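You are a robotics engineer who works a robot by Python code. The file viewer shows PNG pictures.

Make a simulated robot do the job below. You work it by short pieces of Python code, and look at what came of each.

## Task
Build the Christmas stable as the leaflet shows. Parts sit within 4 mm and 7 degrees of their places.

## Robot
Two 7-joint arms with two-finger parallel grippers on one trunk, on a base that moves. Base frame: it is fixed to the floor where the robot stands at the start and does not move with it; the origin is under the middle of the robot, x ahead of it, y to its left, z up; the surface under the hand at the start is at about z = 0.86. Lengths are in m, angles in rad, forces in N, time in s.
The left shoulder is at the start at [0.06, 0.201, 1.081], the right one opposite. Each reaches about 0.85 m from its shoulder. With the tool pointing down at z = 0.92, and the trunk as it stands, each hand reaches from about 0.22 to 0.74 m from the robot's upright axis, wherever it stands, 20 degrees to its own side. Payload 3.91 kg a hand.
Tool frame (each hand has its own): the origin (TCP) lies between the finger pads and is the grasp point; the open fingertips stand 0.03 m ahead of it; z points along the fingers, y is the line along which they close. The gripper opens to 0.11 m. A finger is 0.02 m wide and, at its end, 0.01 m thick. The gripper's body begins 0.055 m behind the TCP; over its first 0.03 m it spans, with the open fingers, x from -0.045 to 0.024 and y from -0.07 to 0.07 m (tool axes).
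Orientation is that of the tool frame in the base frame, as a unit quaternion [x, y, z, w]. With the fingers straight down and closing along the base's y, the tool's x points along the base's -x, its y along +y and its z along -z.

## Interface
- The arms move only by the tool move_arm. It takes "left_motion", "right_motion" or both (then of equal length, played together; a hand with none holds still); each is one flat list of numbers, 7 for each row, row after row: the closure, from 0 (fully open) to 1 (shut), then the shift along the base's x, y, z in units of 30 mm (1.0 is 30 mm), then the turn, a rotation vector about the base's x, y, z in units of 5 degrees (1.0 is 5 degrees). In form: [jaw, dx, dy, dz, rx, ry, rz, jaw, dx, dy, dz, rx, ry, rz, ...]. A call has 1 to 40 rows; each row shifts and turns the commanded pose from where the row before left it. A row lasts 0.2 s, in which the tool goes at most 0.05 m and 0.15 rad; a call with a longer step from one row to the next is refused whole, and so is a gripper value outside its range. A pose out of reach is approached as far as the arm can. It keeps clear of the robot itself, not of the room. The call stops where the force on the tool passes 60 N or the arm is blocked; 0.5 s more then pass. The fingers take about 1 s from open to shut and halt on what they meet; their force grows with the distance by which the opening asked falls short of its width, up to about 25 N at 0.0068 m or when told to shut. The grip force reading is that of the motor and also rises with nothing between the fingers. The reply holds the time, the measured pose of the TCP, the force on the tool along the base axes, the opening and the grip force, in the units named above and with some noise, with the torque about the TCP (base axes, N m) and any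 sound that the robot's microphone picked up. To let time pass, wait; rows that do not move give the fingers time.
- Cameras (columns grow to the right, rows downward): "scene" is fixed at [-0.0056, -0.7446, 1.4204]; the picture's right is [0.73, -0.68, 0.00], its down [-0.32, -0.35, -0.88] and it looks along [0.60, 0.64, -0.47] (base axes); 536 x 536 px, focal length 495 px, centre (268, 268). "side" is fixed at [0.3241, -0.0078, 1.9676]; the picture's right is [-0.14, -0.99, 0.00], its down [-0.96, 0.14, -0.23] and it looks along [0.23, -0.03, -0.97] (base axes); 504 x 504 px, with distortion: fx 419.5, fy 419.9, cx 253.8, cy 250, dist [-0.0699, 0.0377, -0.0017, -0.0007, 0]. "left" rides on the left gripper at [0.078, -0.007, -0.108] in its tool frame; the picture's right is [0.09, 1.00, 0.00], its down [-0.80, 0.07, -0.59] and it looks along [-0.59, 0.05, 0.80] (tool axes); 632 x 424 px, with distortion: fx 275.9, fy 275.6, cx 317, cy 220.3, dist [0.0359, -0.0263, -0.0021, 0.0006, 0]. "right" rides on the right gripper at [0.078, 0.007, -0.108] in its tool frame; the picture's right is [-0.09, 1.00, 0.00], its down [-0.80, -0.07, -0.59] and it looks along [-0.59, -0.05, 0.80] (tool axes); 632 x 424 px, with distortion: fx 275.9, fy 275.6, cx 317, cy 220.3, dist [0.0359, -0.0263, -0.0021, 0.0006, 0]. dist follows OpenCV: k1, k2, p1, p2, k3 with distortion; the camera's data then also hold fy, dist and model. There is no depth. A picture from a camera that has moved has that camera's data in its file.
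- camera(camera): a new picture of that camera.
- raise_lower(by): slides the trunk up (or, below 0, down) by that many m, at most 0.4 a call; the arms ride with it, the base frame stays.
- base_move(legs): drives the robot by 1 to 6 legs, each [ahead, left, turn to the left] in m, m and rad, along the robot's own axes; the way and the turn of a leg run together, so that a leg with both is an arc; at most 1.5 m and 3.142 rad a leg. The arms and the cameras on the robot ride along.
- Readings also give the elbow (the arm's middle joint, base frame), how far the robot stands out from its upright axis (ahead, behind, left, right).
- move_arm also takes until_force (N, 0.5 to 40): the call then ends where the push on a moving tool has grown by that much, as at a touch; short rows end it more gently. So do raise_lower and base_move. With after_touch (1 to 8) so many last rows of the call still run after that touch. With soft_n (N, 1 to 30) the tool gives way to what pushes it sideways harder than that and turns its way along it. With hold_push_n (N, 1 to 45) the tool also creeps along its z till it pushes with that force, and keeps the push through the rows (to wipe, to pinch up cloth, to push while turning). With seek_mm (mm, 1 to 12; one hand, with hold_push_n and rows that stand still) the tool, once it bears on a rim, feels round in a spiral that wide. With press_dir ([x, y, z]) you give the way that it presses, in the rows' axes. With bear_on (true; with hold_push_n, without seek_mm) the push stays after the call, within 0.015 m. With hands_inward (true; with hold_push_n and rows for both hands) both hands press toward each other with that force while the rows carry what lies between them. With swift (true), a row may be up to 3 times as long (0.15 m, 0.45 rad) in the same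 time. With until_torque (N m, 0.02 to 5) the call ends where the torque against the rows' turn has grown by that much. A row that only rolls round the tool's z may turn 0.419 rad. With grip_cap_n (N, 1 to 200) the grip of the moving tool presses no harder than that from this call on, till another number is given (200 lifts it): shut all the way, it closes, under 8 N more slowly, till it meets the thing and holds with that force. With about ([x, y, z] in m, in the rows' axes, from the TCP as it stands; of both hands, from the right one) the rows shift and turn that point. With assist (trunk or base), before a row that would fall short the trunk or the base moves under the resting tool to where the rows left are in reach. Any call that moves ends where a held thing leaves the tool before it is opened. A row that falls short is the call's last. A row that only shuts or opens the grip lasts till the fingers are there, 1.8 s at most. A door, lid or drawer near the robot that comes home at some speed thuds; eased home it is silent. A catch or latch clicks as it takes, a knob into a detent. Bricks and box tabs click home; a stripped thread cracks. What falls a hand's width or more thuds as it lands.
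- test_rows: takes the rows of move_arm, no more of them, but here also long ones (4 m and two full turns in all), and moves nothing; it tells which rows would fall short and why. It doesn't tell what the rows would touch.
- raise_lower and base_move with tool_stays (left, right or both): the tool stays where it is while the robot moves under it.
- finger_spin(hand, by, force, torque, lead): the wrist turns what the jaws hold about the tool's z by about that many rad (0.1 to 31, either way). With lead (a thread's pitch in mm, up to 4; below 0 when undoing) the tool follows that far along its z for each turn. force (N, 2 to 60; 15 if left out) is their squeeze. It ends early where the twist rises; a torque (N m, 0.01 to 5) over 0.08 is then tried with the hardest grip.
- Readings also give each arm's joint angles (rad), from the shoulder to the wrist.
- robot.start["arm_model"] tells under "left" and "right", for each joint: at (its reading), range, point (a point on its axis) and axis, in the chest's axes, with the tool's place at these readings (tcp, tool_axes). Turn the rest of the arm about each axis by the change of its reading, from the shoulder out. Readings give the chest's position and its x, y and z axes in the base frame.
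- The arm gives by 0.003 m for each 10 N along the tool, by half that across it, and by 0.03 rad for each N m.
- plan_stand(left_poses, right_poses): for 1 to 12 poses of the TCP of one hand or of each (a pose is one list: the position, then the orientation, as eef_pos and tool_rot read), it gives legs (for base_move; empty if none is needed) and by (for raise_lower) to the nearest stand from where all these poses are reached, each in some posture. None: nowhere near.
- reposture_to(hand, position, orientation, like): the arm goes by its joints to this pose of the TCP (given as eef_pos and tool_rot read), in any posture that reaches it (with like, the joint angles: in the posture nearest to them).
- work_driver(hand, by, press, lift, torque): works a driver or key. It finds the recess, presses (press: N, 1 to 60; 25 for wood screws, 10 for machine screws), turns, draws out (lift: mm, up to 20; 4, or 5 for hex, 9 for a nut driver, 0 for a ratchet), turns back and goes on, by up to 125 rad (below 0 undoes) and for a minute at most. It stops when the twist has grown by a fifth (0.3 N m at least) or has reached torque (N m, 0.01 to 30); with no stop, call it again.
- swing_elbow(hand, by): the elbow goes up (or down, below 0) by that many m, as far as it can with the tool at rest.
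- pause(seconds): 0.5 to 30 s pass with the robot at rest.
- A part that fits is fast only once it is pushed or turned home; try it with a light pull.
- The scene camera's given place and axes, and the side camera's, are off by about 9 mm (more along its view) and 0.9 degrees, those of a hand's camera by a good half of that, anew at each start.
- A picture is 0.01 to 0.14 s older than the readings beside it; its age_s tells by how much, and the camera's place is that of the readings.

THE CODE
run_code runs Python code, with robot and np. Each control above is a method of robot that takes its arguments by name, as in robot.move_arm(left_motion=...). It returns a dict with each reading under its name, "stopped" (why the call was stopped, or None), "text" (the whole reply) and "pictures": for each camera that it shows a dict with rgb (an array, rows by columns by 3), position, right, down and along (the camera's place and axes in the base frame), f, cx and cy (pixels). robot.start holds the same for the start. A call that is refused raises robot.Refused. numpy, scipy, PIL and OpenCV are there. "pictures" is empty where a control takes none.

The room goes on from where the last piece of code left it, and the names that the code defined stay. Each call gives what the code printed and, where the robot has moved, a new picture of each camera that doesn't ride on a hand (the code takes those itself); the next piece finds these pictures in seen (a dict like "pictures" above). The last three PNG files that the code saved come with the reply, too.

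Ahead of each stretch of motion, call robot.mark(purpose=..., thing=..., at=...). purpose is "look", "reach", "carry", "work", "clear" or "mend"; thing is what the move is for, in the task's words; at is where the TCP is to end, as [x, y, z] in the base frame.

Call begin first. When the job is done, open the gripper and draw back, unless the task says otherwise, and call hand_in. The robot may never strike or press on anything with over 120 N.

Request:
begin()

```text
The code runs in /workdir/runs/start0.
time: 0.0
left_eef_pos: [0.4364, 0.0695, 1.1545]
left_tool_rot: [0.0, 1.0, 0.001, 0.0]
left_wrist_force: [-0.8, -0.4, -0.3]
left_wrist_torque: [-0.01, 0.04, 0.0]
left_gripper_width: 0.11
left_grip_force: 0.0
left_joint angles: [-0.513, 0.426, -0.026, 1.443, -0.291, 1.447, 0.552]
left_elbow: [0.1819, 0.2437, 1.3911]
right_eef_pos: [0.3936, -0.3064, 1.1945]
right_tool_rot: [0.0, 1.0, -0.001, 0.002]
right_wrist_force: [0.3, -0.1, 0.7]
right_wrist_torque: [-0.01, -0.01, 0.0]
right_gripper_width: 0.11
right_grip_force: 0.0
right_joint angles: [0.663, 0.127, 0.819, 1.503, -0.447, 1.609, 0.152]
right_elbow: [0.0943, -0.3412, 1.3897]
trunk travel left (down, up): [-0.525, 0.065]
robot x, y, heading: [-0.0003, -0.0003, -0.003]
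stands out: [0.488, 0.289, 0.303, 0.421]
chest position: [-0.0059, -0.008, 1.0814]
chest axes: [[1.0, -0.0001, 0.0062], [0.0, 1.0, 0.0083], [-0.0062, -0.0083, 0.9999]]
at 0 s; pictures: scene, side
```

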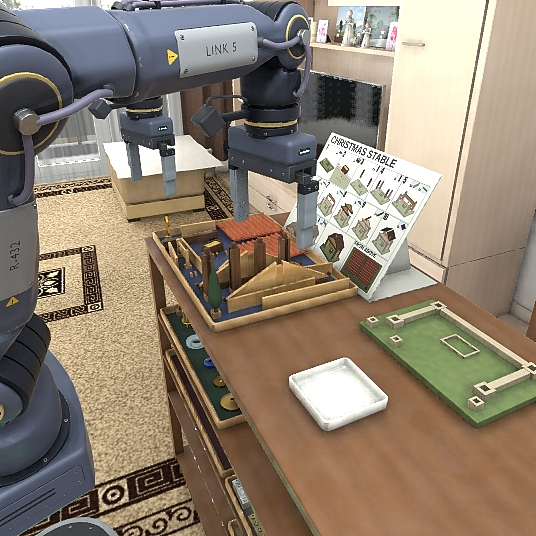

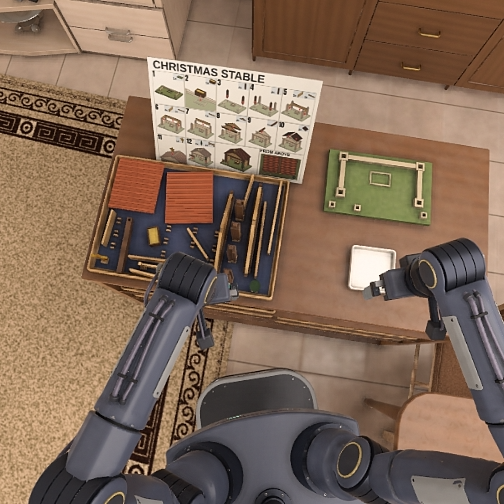

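```python
from PIL import Image
import cv2, json
print(robot.start.keys())
print(robot.start['arm_model'])
def save(p,name,scale=1,crop=None):
    im=Image.fromarray(p['rgb'])
    if crop: im=im.crop(crop)
    if scale!=1: im=im.resize((int(im.width*scale),int(im.height*scale)),Image.LANCZOS)
    im.save(name)
pics={}
for c in ['left','right','scene','side']:
    r=robot.camera(camera=c)
    pics[c]=r['pictures'][c]
    print(c,{k:v for k,v in pics[c].items() if k!='rgb'})
print(r['text'])
save(pics['left'],'l.png',2)
save(pics['right'],'r.png',2)
save(pics['side'],'s.png',5,(135,45,335,195))
```

```text
dict_keys(['stopped', 'text', 'time', 'left_eef_pos', 'left_tool_rot', 'left_wrist_force', 'left_wrist_torque', 'left_gripper_width', 'left_grip_force', 'left_joint angles', 'left_elbow', 'right_eef_pos', 'right_tool_rot', 'right_wrist_force', 'right_wrist_torque', 'right_gripper_width', 'right_grip_force', 'right_joint angles', 'right_elbow', 'trunk travel left (down, up)', 'robot x, y, heading', 'stands out', 'chest position', 'chest axes', 'pictures', 'arm_model'])
{'left': {'at': [-0.5126, 0.42656, -0.02566, 1.44286, -0.29077, 1.44723, 0.55083], 'range': [[-2.25147, 2.25147], [-1.46608, 2.05949], [-2.56563, 2.56563], [0.03491, 2.6529], [-2.86234, 2.86234], [-2.00713, 2.00713], [-3.00197, 3.00197]], 'point': [[0.0658, 0.1539, -0.1538], [0.0667, 0.2103, -0.0031], [0.1039, 0.2234, 0.0904], [0.1906, 0.254, 0.3084], [0.2749, 0.202, 0.296], [0.454, 0.0914, 0.2697], [0.4533, 0.0903, 0.1997]], 'axis': [[0.0059, 0.3507, 0.9365], [0.4885, 0.8162, -0.3087], [-0.3663, -0.1292, -0.9215], [0.468, 0.8303, -0.3025], [-0.8444, 0.5212, 0.1242], [0.5231, 0.852, -0.0189], [0.0107, 0.0156, 0.9998]], 'slides': [False, False, False, False, False, False, False], 'tcp': [0.4518, 0.0882, 0.0647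], 'tool_axes': [[-1.0, -0.0001, 0.0107], [-0.0003, 0.9999, -0.0156], [-0.0107, -0.0156, -0.9998]]}, 'right': {'at': [0.6634, 0.12793, 0.81943, 1.5029, -0.44628, 1.60937, 0.15202], 'range': [[-2.25147, 2.25147], [-1.46608, 2.05949], [-2.56563, 2.56563], [0.03491, 2.6529], [-2.86234, 2.86234], [-2.00713, 2.00713], [-3.00197, 3.00197]], 'point': [[0.0658, -0.1385, -0.1514], [0.0668, -0.1925, 0.0003], [0.0775, -0.2337, 0.0923], [0.1026, -0.3298, 0.307], [0.2013, -0.3147, 0.3097], [0.411, -0.2828, 0.3154], [0.4103, -0.2839, 0.2454]], 'axis': [[-0.0059, 0.3351, -0.9422], [0.6175, 0.7423, 0.2602], [0.1061, -0.4064, 0.9075], [-0.1481, 0.8961, 0.4185], [0.9882, 0.1508, 0.0268], [-0.1505, 0.9885, -0.0142], [-0.0094, -0.0158, -0.9998]], 'slides': [False, False, False, False, False, False, False], 'tcp': [0.409, -0.286, 0.1104], 'tool_axes': [[-1.0, 0.0011, 0.0094], [0.0009, 0.9999, -0.0158], [-0.0094, -0.0158, -0.9998]]}}
left {'position': array([0.3586, 0.0641, 1.2619]), 'right': array([-8.92e-02,  9.96e-01, -3.00e-04]), 'down': array([0.8   , 0.0719, 0.5956]), 'along': array([ 0.5933,  0.053 , -0.8033]), 'f': 275.9, 'cx': 317.0, 'cy': 220.3, 'fy': 275.6, 'dist': array([ 0.0359, -0.0263, -0.0021,  0.0006,  0.    ]), 'model': 'radial', 'age_s': 0.023}
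right {'position': array([ 0.3159, -0.2982,  1.3019]), 'right': array([0.0881, 0.9961, 0.0017]), 'down': array([ 0.7997, -0.0718,  0.5962]), 'along': array([ 0.594 , -0.0512, -0.8029]), 'f': 275.9, 'cx': 317.0, 'cy': 220.3, 'fy': 275.6, 'dist': array([ 0.0359, -0.0263, -0.0021,  0.0006,  0.    ]), 'model': 'radial', 'age_s': 0.017}
scene {'position': array([-0.0056, -0.7446,  1.4204]), 'right': array([ 0.7307, -0.6827,  0.    ]), 'down': array([-0.3242, -0.347 , -0.8801]), 'along': array([ 0.6008,  0.6431, -0.4748]), 'f': 494.9, 'cx': 268.0, 'cy': 268.0, 'age_s': 0.102}
side {'position': array([ 0.3241, -0.0078,  1.9676]), 'right': array([-0.1448, -0.9895,  0.    ]), 'down': array([-0.9621,  0.1408, -0.2334]), 'along': array([ 0.231 , -0.0338, -0.9724]), 'f': 419.5, 'cx': 253.8, 'cy': 250.0, 'fy': 419.9, 'dist': array([-0.0699,  0.0377, -0.0017, -0.0007,  0.    ]), 'model': 'radial', 'age_s': 0.103}
taken
at 0 s; pictures: l.png, r.png, s.png
```

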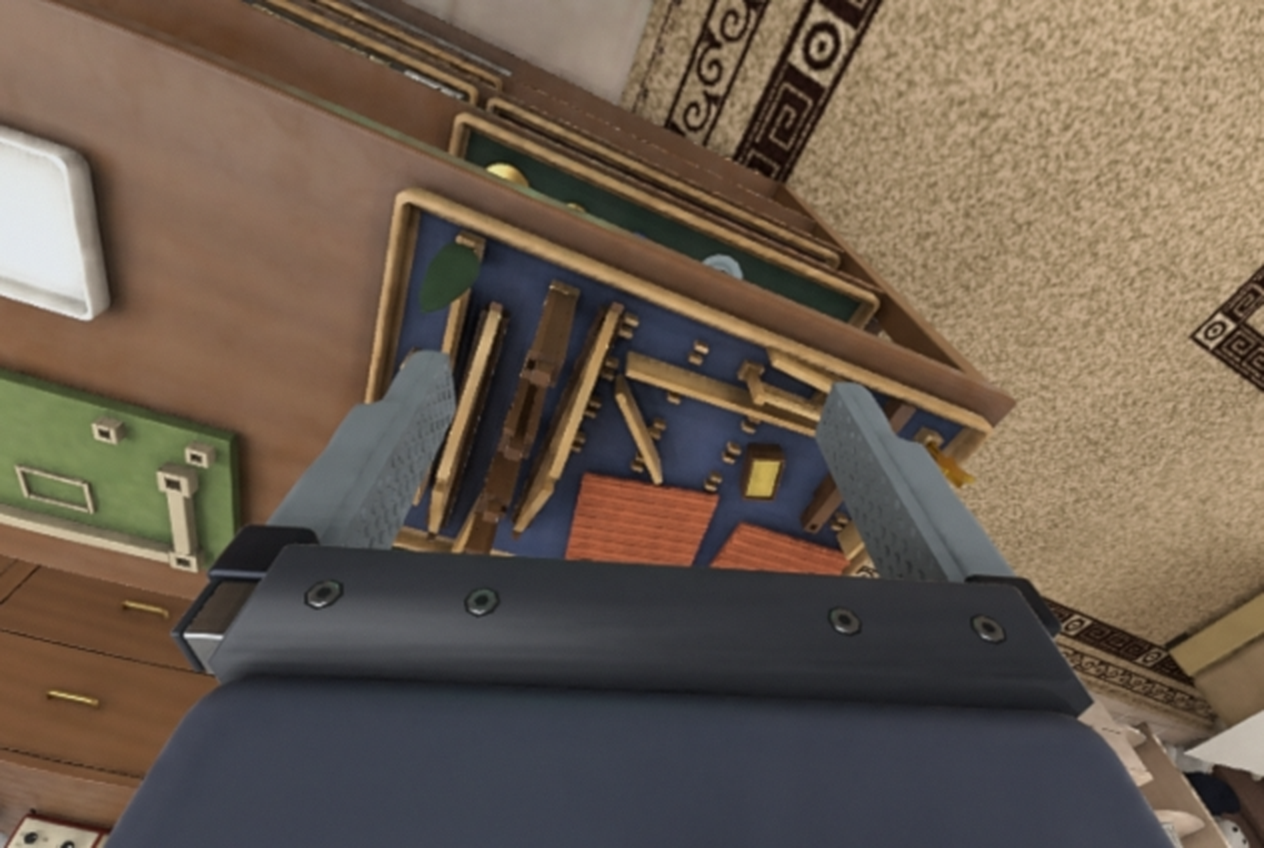

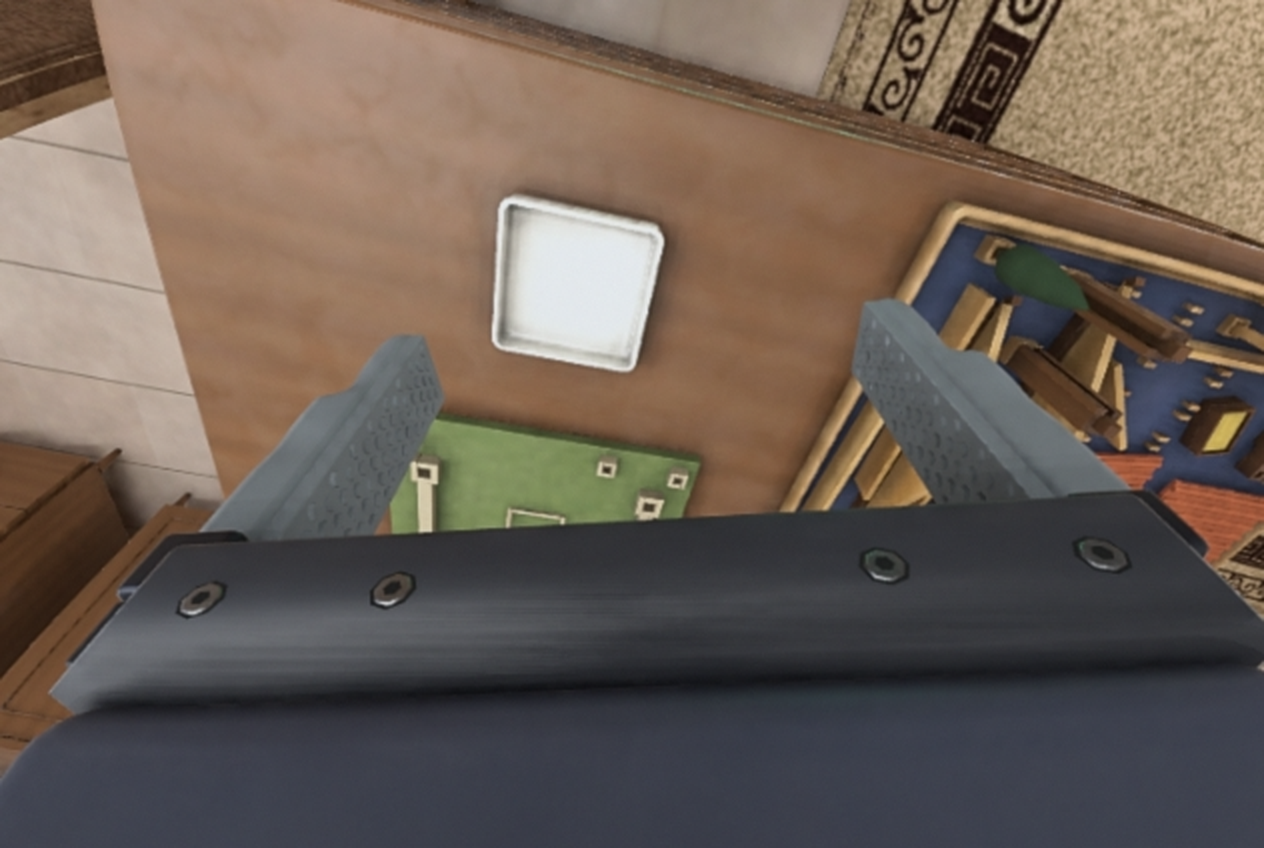

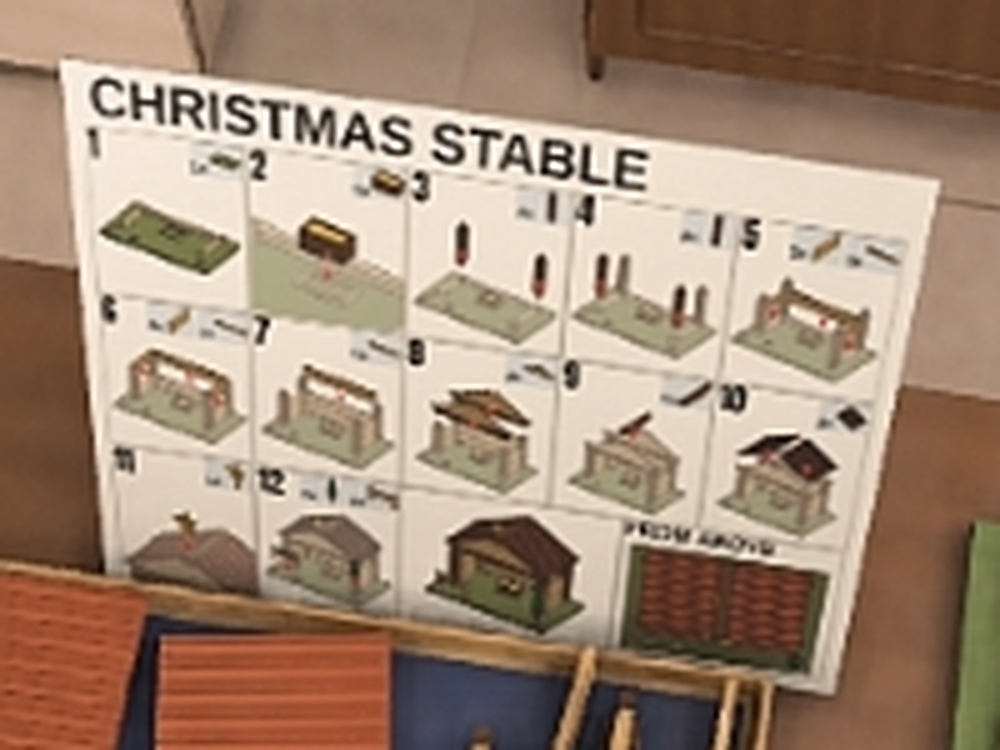

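```python
def avgpic(c,n=6):
    ps=[robot.camera(camera=c)['pictures'][c] for _ in range(n)]
    p=dict(ps[-1]); p['rgb']=np.clip(np.mean([q['rgb'].astype(float) for q in ps],0)+.5,0,255).astype(np.uint8)
    return p
for c in ['left','right','scene','side']:
    pics[c]=avgpic(c)
save(pics['side'],'s.png',6,(75,145,305,315))
save(pics['scene'],'sc.png',5,(135,190,385,345))
save(pics['scene'],'sc2.png',7,(280,120,450,310))
print(robot.camera(camera='side')['text'])
```

```text
taken
at 0 s; pictures: s.png, sc.png, sc2.png
```

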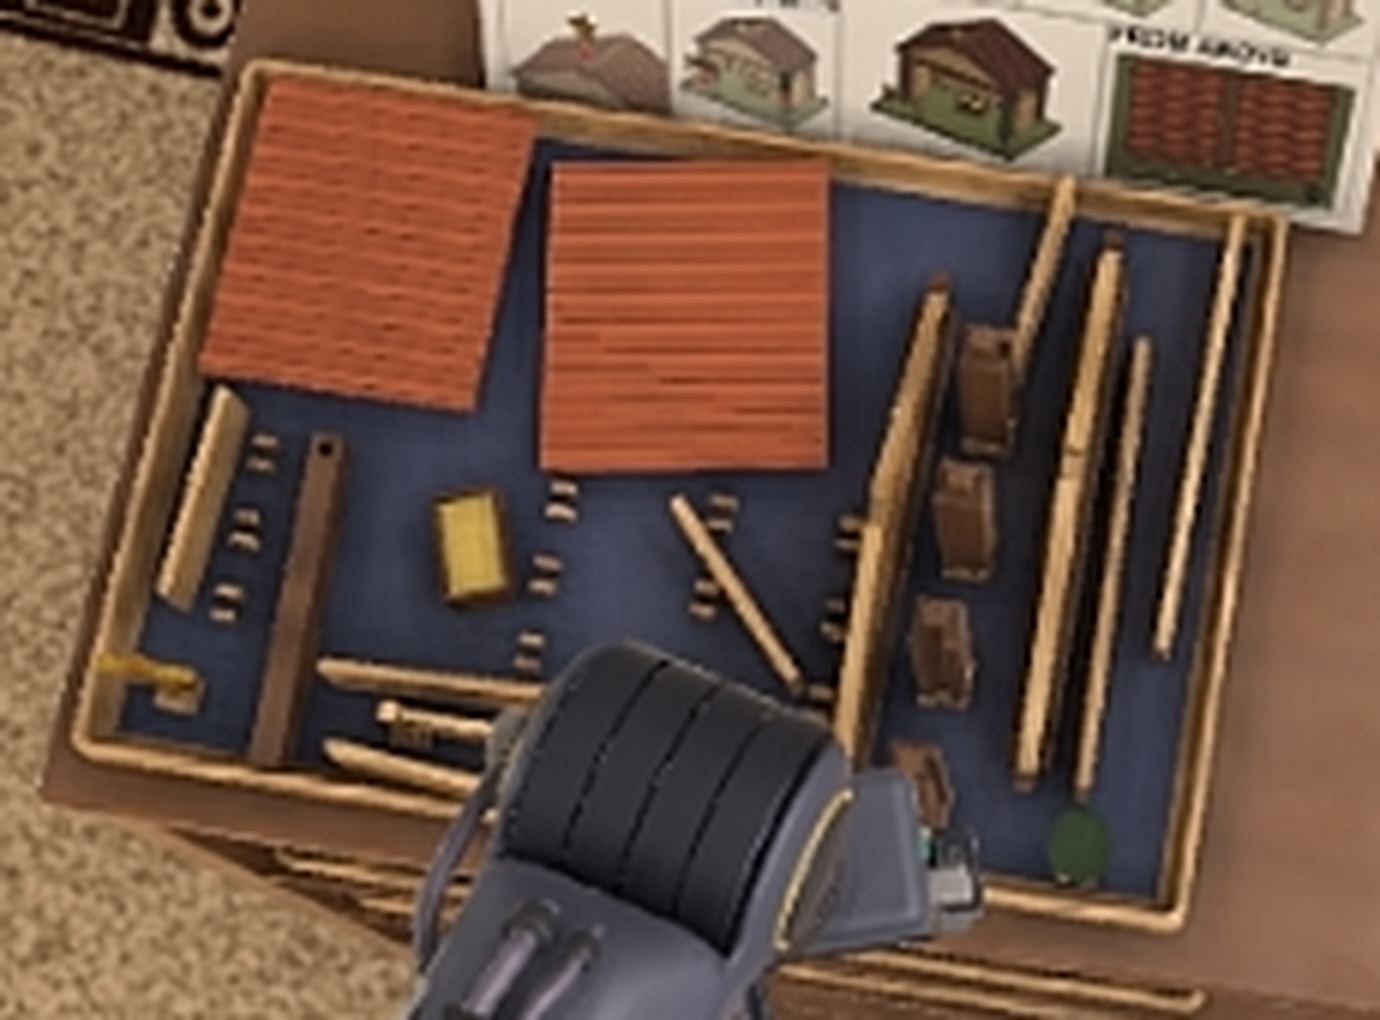

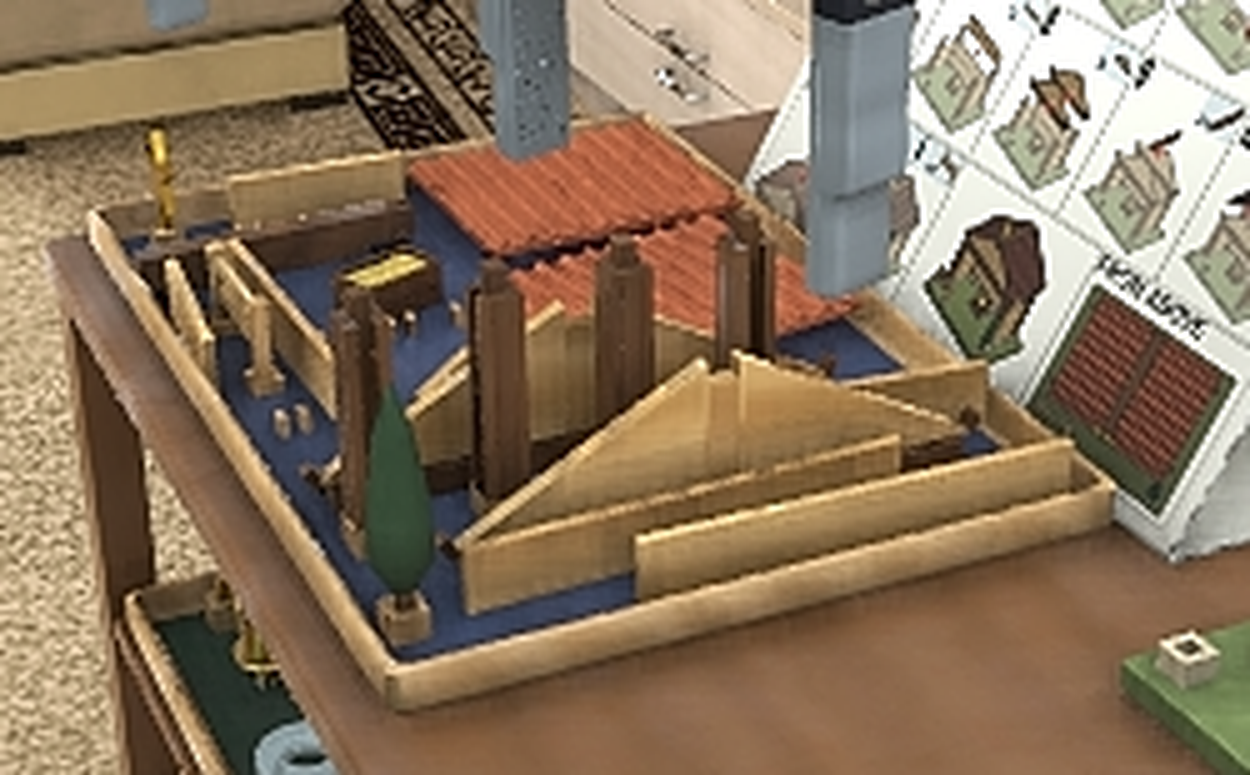

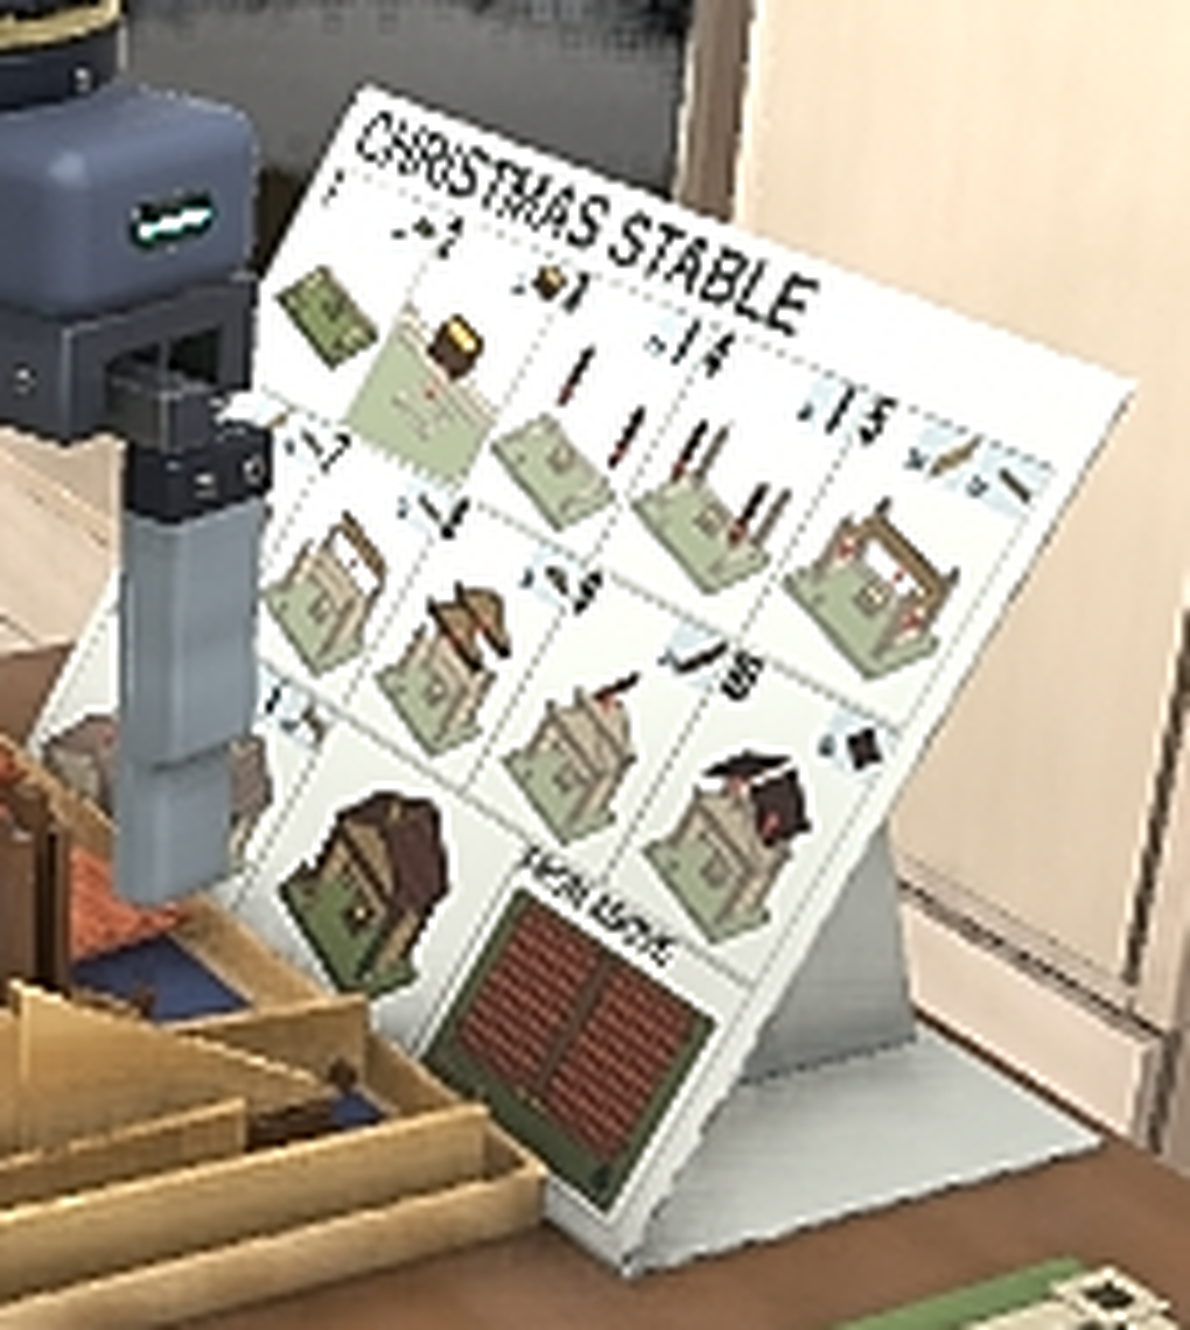

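```python
from scipy.spatial.transform import Rotation as Rot
from scipy.optimize import least_squares
np.set_printoptions(precision=4,suppress=True,linewidth=160)
def camR(p): 
    R=np.array([p['right'],p['down'],p['along']],float).T
    U,_,Vt=np.linalg.svd(R); return U@Vt
def Kof(p): return np.array([[p['f'],0,p['cx']],[0,p.get('fy',p['f']),p['cy']],[0,0,1.]])
def Dof(p): return np.array(p.get('dist',np.zeros(5)),float)
def proj(p,X):
    X=np.atleast_2d(np.array(X,float)); Xc=(X-p['position'])@camR(p)
    x=Xc[:,0]/Xc[:,2]; y=Xc[:,1]/Xc[:,2]; k1,k2,p1,p2,k3=Dof(p)
    r2=x*x+y*y; s=1+k1*r2+k2*r2*r2+k3*r2**3
    xd=x*s+2*p1*x*y+p2*(r2+2*x*x); yd=y*s+p1*(r2+2*y*y)+2*p2*x*y
    K=Kof(p); return np.c_[K[0,0]*xd+K[0,2],K[1,1]*yd+K[1,2]]
def ray(p,uv):
    u=cv2.undistortPointsIter(np.array(uv,float).reshape(-1,1,2),Kof(p),Dof(p),None,None,(3,50,1e-9)).reshape(-1,2)
    d=np.c_[u,np.ones(len(u))]@camR(p).T
    return d/np.linalg.norm(d,axis=1)[:,None]
def onz(p,uv,z):
    d=ray(p,uv); t=(z-p['position'][2])/d[:,2]; return np.squeeze(p['position']+d*t[:,None])
def tri(obs):
    A=np.zeros((3,3));b=np.zeros(3)
    for p,uv in obs:
        d=ray(p,uv)[0]; M=np.eye(3)-np.outer(d,d); A+=M; b+=M@p['position']
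    X=np.linalg.solve(A,b)
    return X,[np.round(proj(p,X)[0]-uv,1) for p,uv in obs]
sd,sc=pics['side'],pics['scene']
print('TL',tri([(sd,(147.5,57)),(sc,(332,132))]))
print('TR',tri([(sd,(323,81.5)),(sc,(442,174.5))]))
print('BR',tri([(sd,(302,183.5)),(sc,(370,302))]))
save(sd,'s.png',9,(315,135,445,235))
save(sc,'sc.png',7,(350,290,536,435))
save(pics['left'],'l.png',5,(170,80,510,300))
```

```text
TL (array([1.0524, 0.1428, 1.1006]), [array([ 1.7, -3.3]), array([-3. ,  1.4])])
TR (array([ 0.9181, -0.2661,  1.1045]), [array([ 2.1, -2.9]), array([-3.8,  1.9])])
BR (array([ 0.7762, -0.2205,  0.8373]), [array([ 1.9, -3.1]), array([-4.5,  1.6])])
at 0 s; pictures: s.png, sc.png, l.png
```

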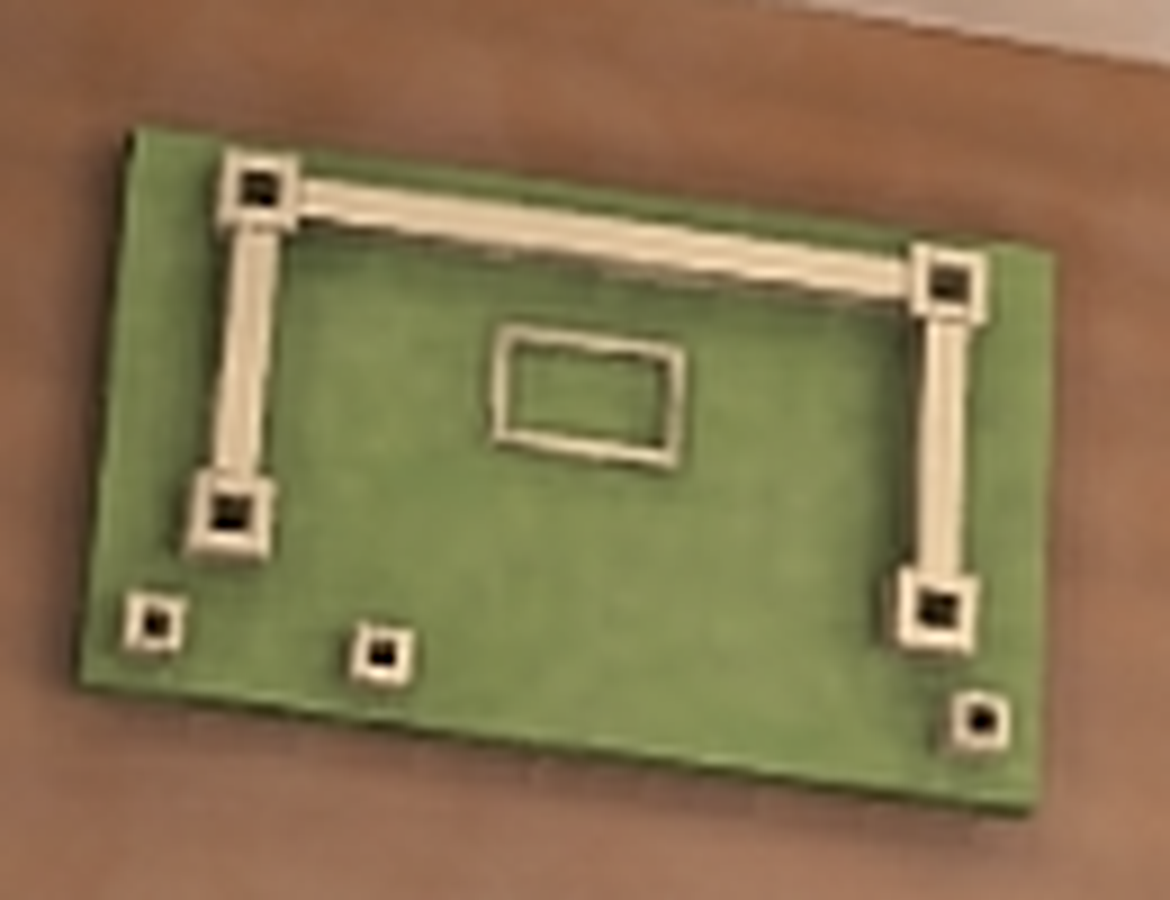

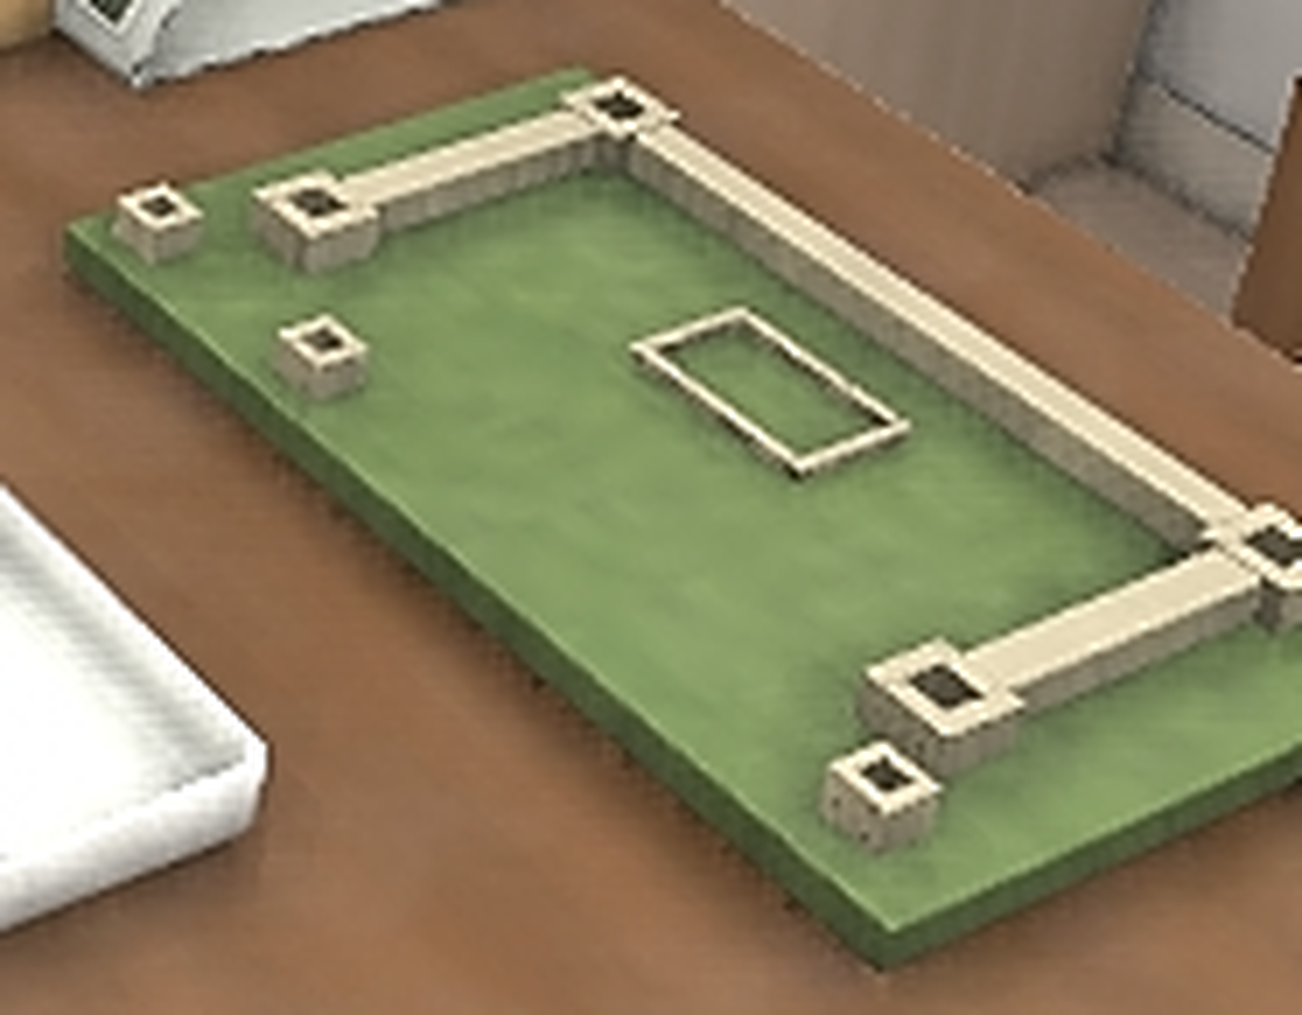

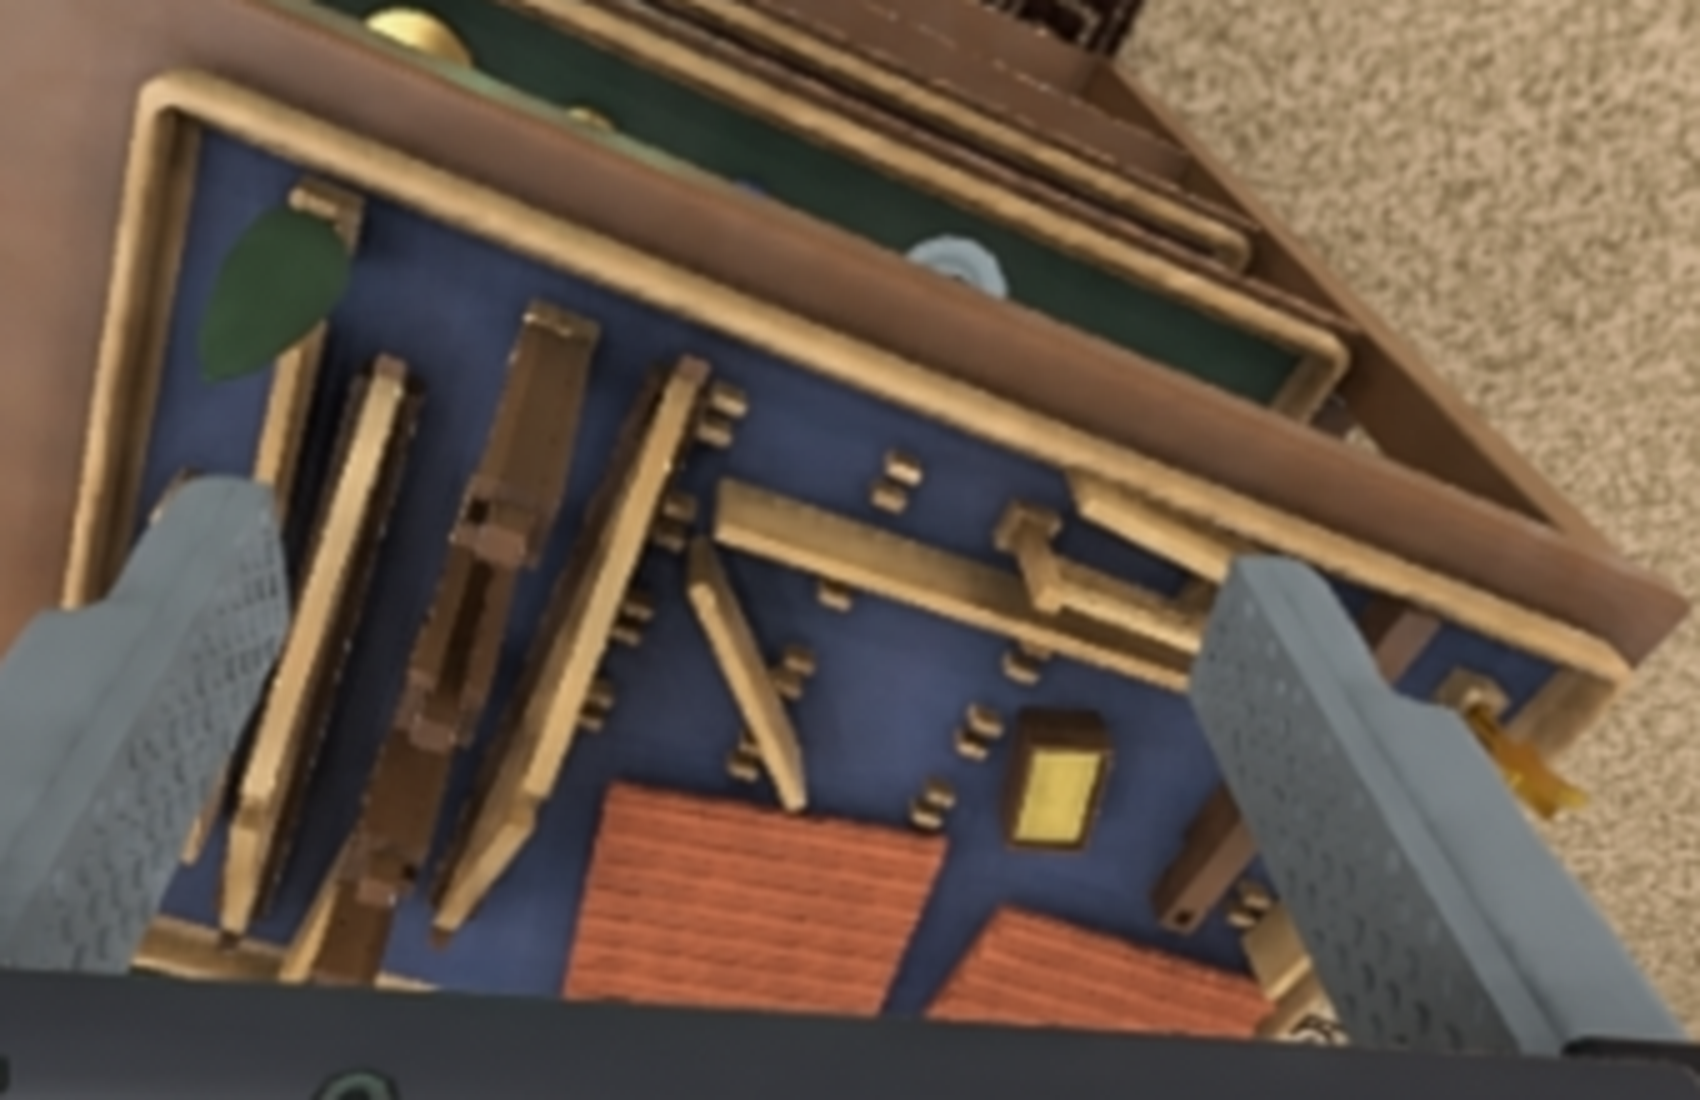

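```python
import time
def cz(uv,crop,s): return (crop[0]+(uv[0]+.5)/s-.5, crop[1]+(uv[1]+.5)/s-.5)
S=lambda uv:cz(uv,(315,135),9); C=lambda uv:cz(uv,(350,290),7)
L0=pics['left'];R0=pics['right']
H=lambda uv:cz(uv,(0,0),2)
feat={'BL':[(sd,S((259,188))),(sc,C((620,105))),(L0,H((184,562)))],
'FL':[(sd,S((229,513))),(sc,C((317,203))),(L0,H((176,483))),(R0,H((649,507)))],
'FR':[(sd,S((937,610))),(sc,C((943,686))),(R0,H((424,471)))],
'BR':[(sd,S((948,283))),(sc,C((1275,548)))],
'f1':[(sd,S((155,623))),(sc,C((160,206))),(L0,H((198,456))),(R0,H((677,481)))],
'f2':[(sd,S((383,653))),(sc,C((322,341))),(L0,H((106,432))),(R0,H((606,469)))],
'tree':[(sd,S((981,719))),(sc,C((883,776)))]}
for k,o in feat.items(): print(k,tri(o))
T=lambda uv:cz(uv,(75,145),6)
for k,uv in {'tray FL':(80,745),'tray FR':(1185,925),'tray BR':(1285,220),'tray BL':(250,62),'manger':(472,545),'table FL':(45,800)}.items(): print(k,onz(sd,T(uv),0.87))
for uv in [(82,278),(490,150),(484,340),(128,97),(256,371),(200,400),(312,400),(395,400),(440,392)]: print(uv,onz(sd,uv,0.85),onz(sd,uv,0.3),onz(sd,uv,0.45))
```

```text
BL (array([ 0.8295, -0.3498,  0.8751]), [array([ 3.3, -3.4]), array([-4. , -1.3]), array([ 2.5, -3.7])])
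FL (array([ 0.723 , -0.3182,  0.873 ]), [array([ 3. , -3.2]), array([-4. , -0.9]), array([ 2.7, -3.5]), array([-0.1,  0.5])])
FR (array([ 0.6558, -0.5339,  0.8716]), [array([ 4. , -1.6]), array([-4.5,  2.3]), array([3.5, 0.9])])
BR (array([ 0.7681, -0.5625,  0.8664]), [array([ 2.2, -2.5]), array([-5.4,  1.8])])
f1 (array([ 0.6909, -0.2879,  0.8716]), [array([ 2.8, -3.1]), array([-4.1, -0.8]), array([ 2.8, -3.2]), array([-0.6,  0.7])])
f2 (array([ 0.6702, -0.3568,  0.8717]), [array([ 3.1, -2.8]), array([-3.8, -0.4]), array([ 2.8, -3.8]), array([0.5, 1.4])])
tree (array([ 0.6232, -0.5356,  0.8679]), [array([ 1.9, -2.4]), array([-5.3,  1.7])])
tray FL [0.5978 0.4027 0.87  ]
tray FR [ 0.4479 -0.0744  0.87  ]
tray BR [ 0.7667 -0.1717  0.87  ]
tray BL [0.9194 0.3043 0.87  ]
manger [0.6647 0.219  0.87  ]
table FL [0.575  0.4199 0.87  ]
(82, 278) [0.5794 0.4279 0.85  ] [0.7051 0.6423 0.3   ] [0.6708 0.5838 0.45  ]
(490, 150) [ 0.7893 -0.786   0.85  ] [ 1.0182 -1.169   0.3   ] [ 0.9557 -1.0645  0.45  ]
(484, 340) [ 0.2567 -0.6173  0.85  ] [ 0.2235 -0.9172  0.3   ] [ 0.2325 -0.8354  0.45  ]
(128, 97) [1.1178 0.2628 0.85  ] [1.5084 0.3959 0.3   ] [1.4019 0.3596 0.45  ]
(256, 371) [ 0.2714 -0.0059  0.85  ] [ 0.2455 -0.0049  0.3   ] [ 0.2526 -0.0052  0.45  ]
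(200, 400) [0.2206 0.1458 0.85  ] [0.1696 0.2214 0.3   ] [0.1835 0.2007 0.45  ]
(312, 400) [ 0.179  -0.1366  0.85  ] [ 0.1077 -0.2     0.3   ] [ 0.1271 -0.1827  0.45  ]
(395, 400) [ 0.1459 -0.3476  0.85  ] [ 0.0581 -0.5149  0.3   ] [ 0.0821 -0.4693  0.45  ]
(440, 392) [ 0.1464 -0.4681  0.85  ] [ 0.059  -0.6946  0.3   ] [ 0.0828 -0.6328  0.45  ]
at 0 s; pictures: none, as the robot has not moved
```

```python
TH=np.radians(-17.3)
def Rz(a): return Rot.from_euler('z',a).as_matrix()
def Rx(a): return Rot.from_euler('x',a).as_matrix()
def Ry(a): return Rot.from_euler('y',a).as_matrix()
RT=Rz(TH)
def W(u,v,z): return RT@np.array([u,v,z],float)
def U(X): return np.array(X)@RT
RD=np.diag([-1.,1,-1])
def down(yaw_deg,pitch_deg=0): # yaw in table frame; pitch>0 tips fingers away from the camera side
    return RT@Rz(np.radians(yaw_deg))@Ry(-np.radians(pitch_deg))@RD
def pose(p,R): return list(map(float,p))+list(map(float,Rot.from_matrix(R).as_quat()))
for k,o in feat.items(): print(k,U(tri(o)[0]))
P1=[pose(W(.896,-.084,.97),down(0)),pose(W(.896,-.312,.97),down(0)),pose(W(.896,-.198,1.08),down(90))]
P2=[pose(W(.5,.17,.97),down(0)),pose(W(.66,.09,.9),down(0))]
for name,kw in [('R plate',dict(right_poses=P1)),('R plate+tray',dict(right_poses=P1+P2)),('L plate',dict(left_poses=P1)),('L plate+tray',dict(left_poses=P1+P2)),('R all',dict(right_poses=P1+P2+[pose(W(.47,.54,.93),down(0)),pose(W(.6,.54,.9),down(0))]))]:
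    try:
        r=robot.plan_stand(**kw); print(name,r if r is None else {k:v for k,v in r.items() if k!='pictures'})
    except Exception as e: print(name,e)
save(pics['side'],'s.png',3,(60,250,504,504))
save(pics['scene'],'sc.png',3,(0,250,300,536))
```

```text
BL [ 0.896  -0.0873  0.8751]
FL [ 0.7849 -0.0887  0.873 ]
FR [ 0.7849 -0.3147  0.8716]
BR [ 0.9006 -0.3087  0.8664]
f1 [ 0.7452 -0.0694  0.8716]
f2 [ 0.746  -0.1413  0.8717]
tree [ 0.7543 -0.326   0.8679]
R plate {'stopped': None, 'text': 'legs: [[1.2, -0.525, 0.0], [0.0, 0.0, -0.524]]\nby: 0.0', 'legs': [[1.2, -0.525, 0.0], [0.0, 0.0, -0.524]], 'by': 0.0}
R plate+tray {'stopped': None, 'text': 'legs: None\nby: None', 'legs': None, 'by': None}
L plate {'stopped': None, 'text': 'legs: [[1.125, -0.75, 0.0]]\nby: 0.0', 'legs': [[1.125, -0.75, 0.0]], 'by': 0.0}
L plate+tray {'stopped': None, 'text': 'legs: [[0.075, -0.15, 0.0], [0.0, 0.0, -1.571]]\nby: 0.0', 'legs': [[0.075, -0.15, 0.0], [0.0, 0.0, -1.571]], 'by': 0.0}
R all {'stopped': None, 'text': 'legs: None\nby: None', 'legs': None, 'by': None}
at 0 s; pictures: scene, side, s.png, sc.png
```

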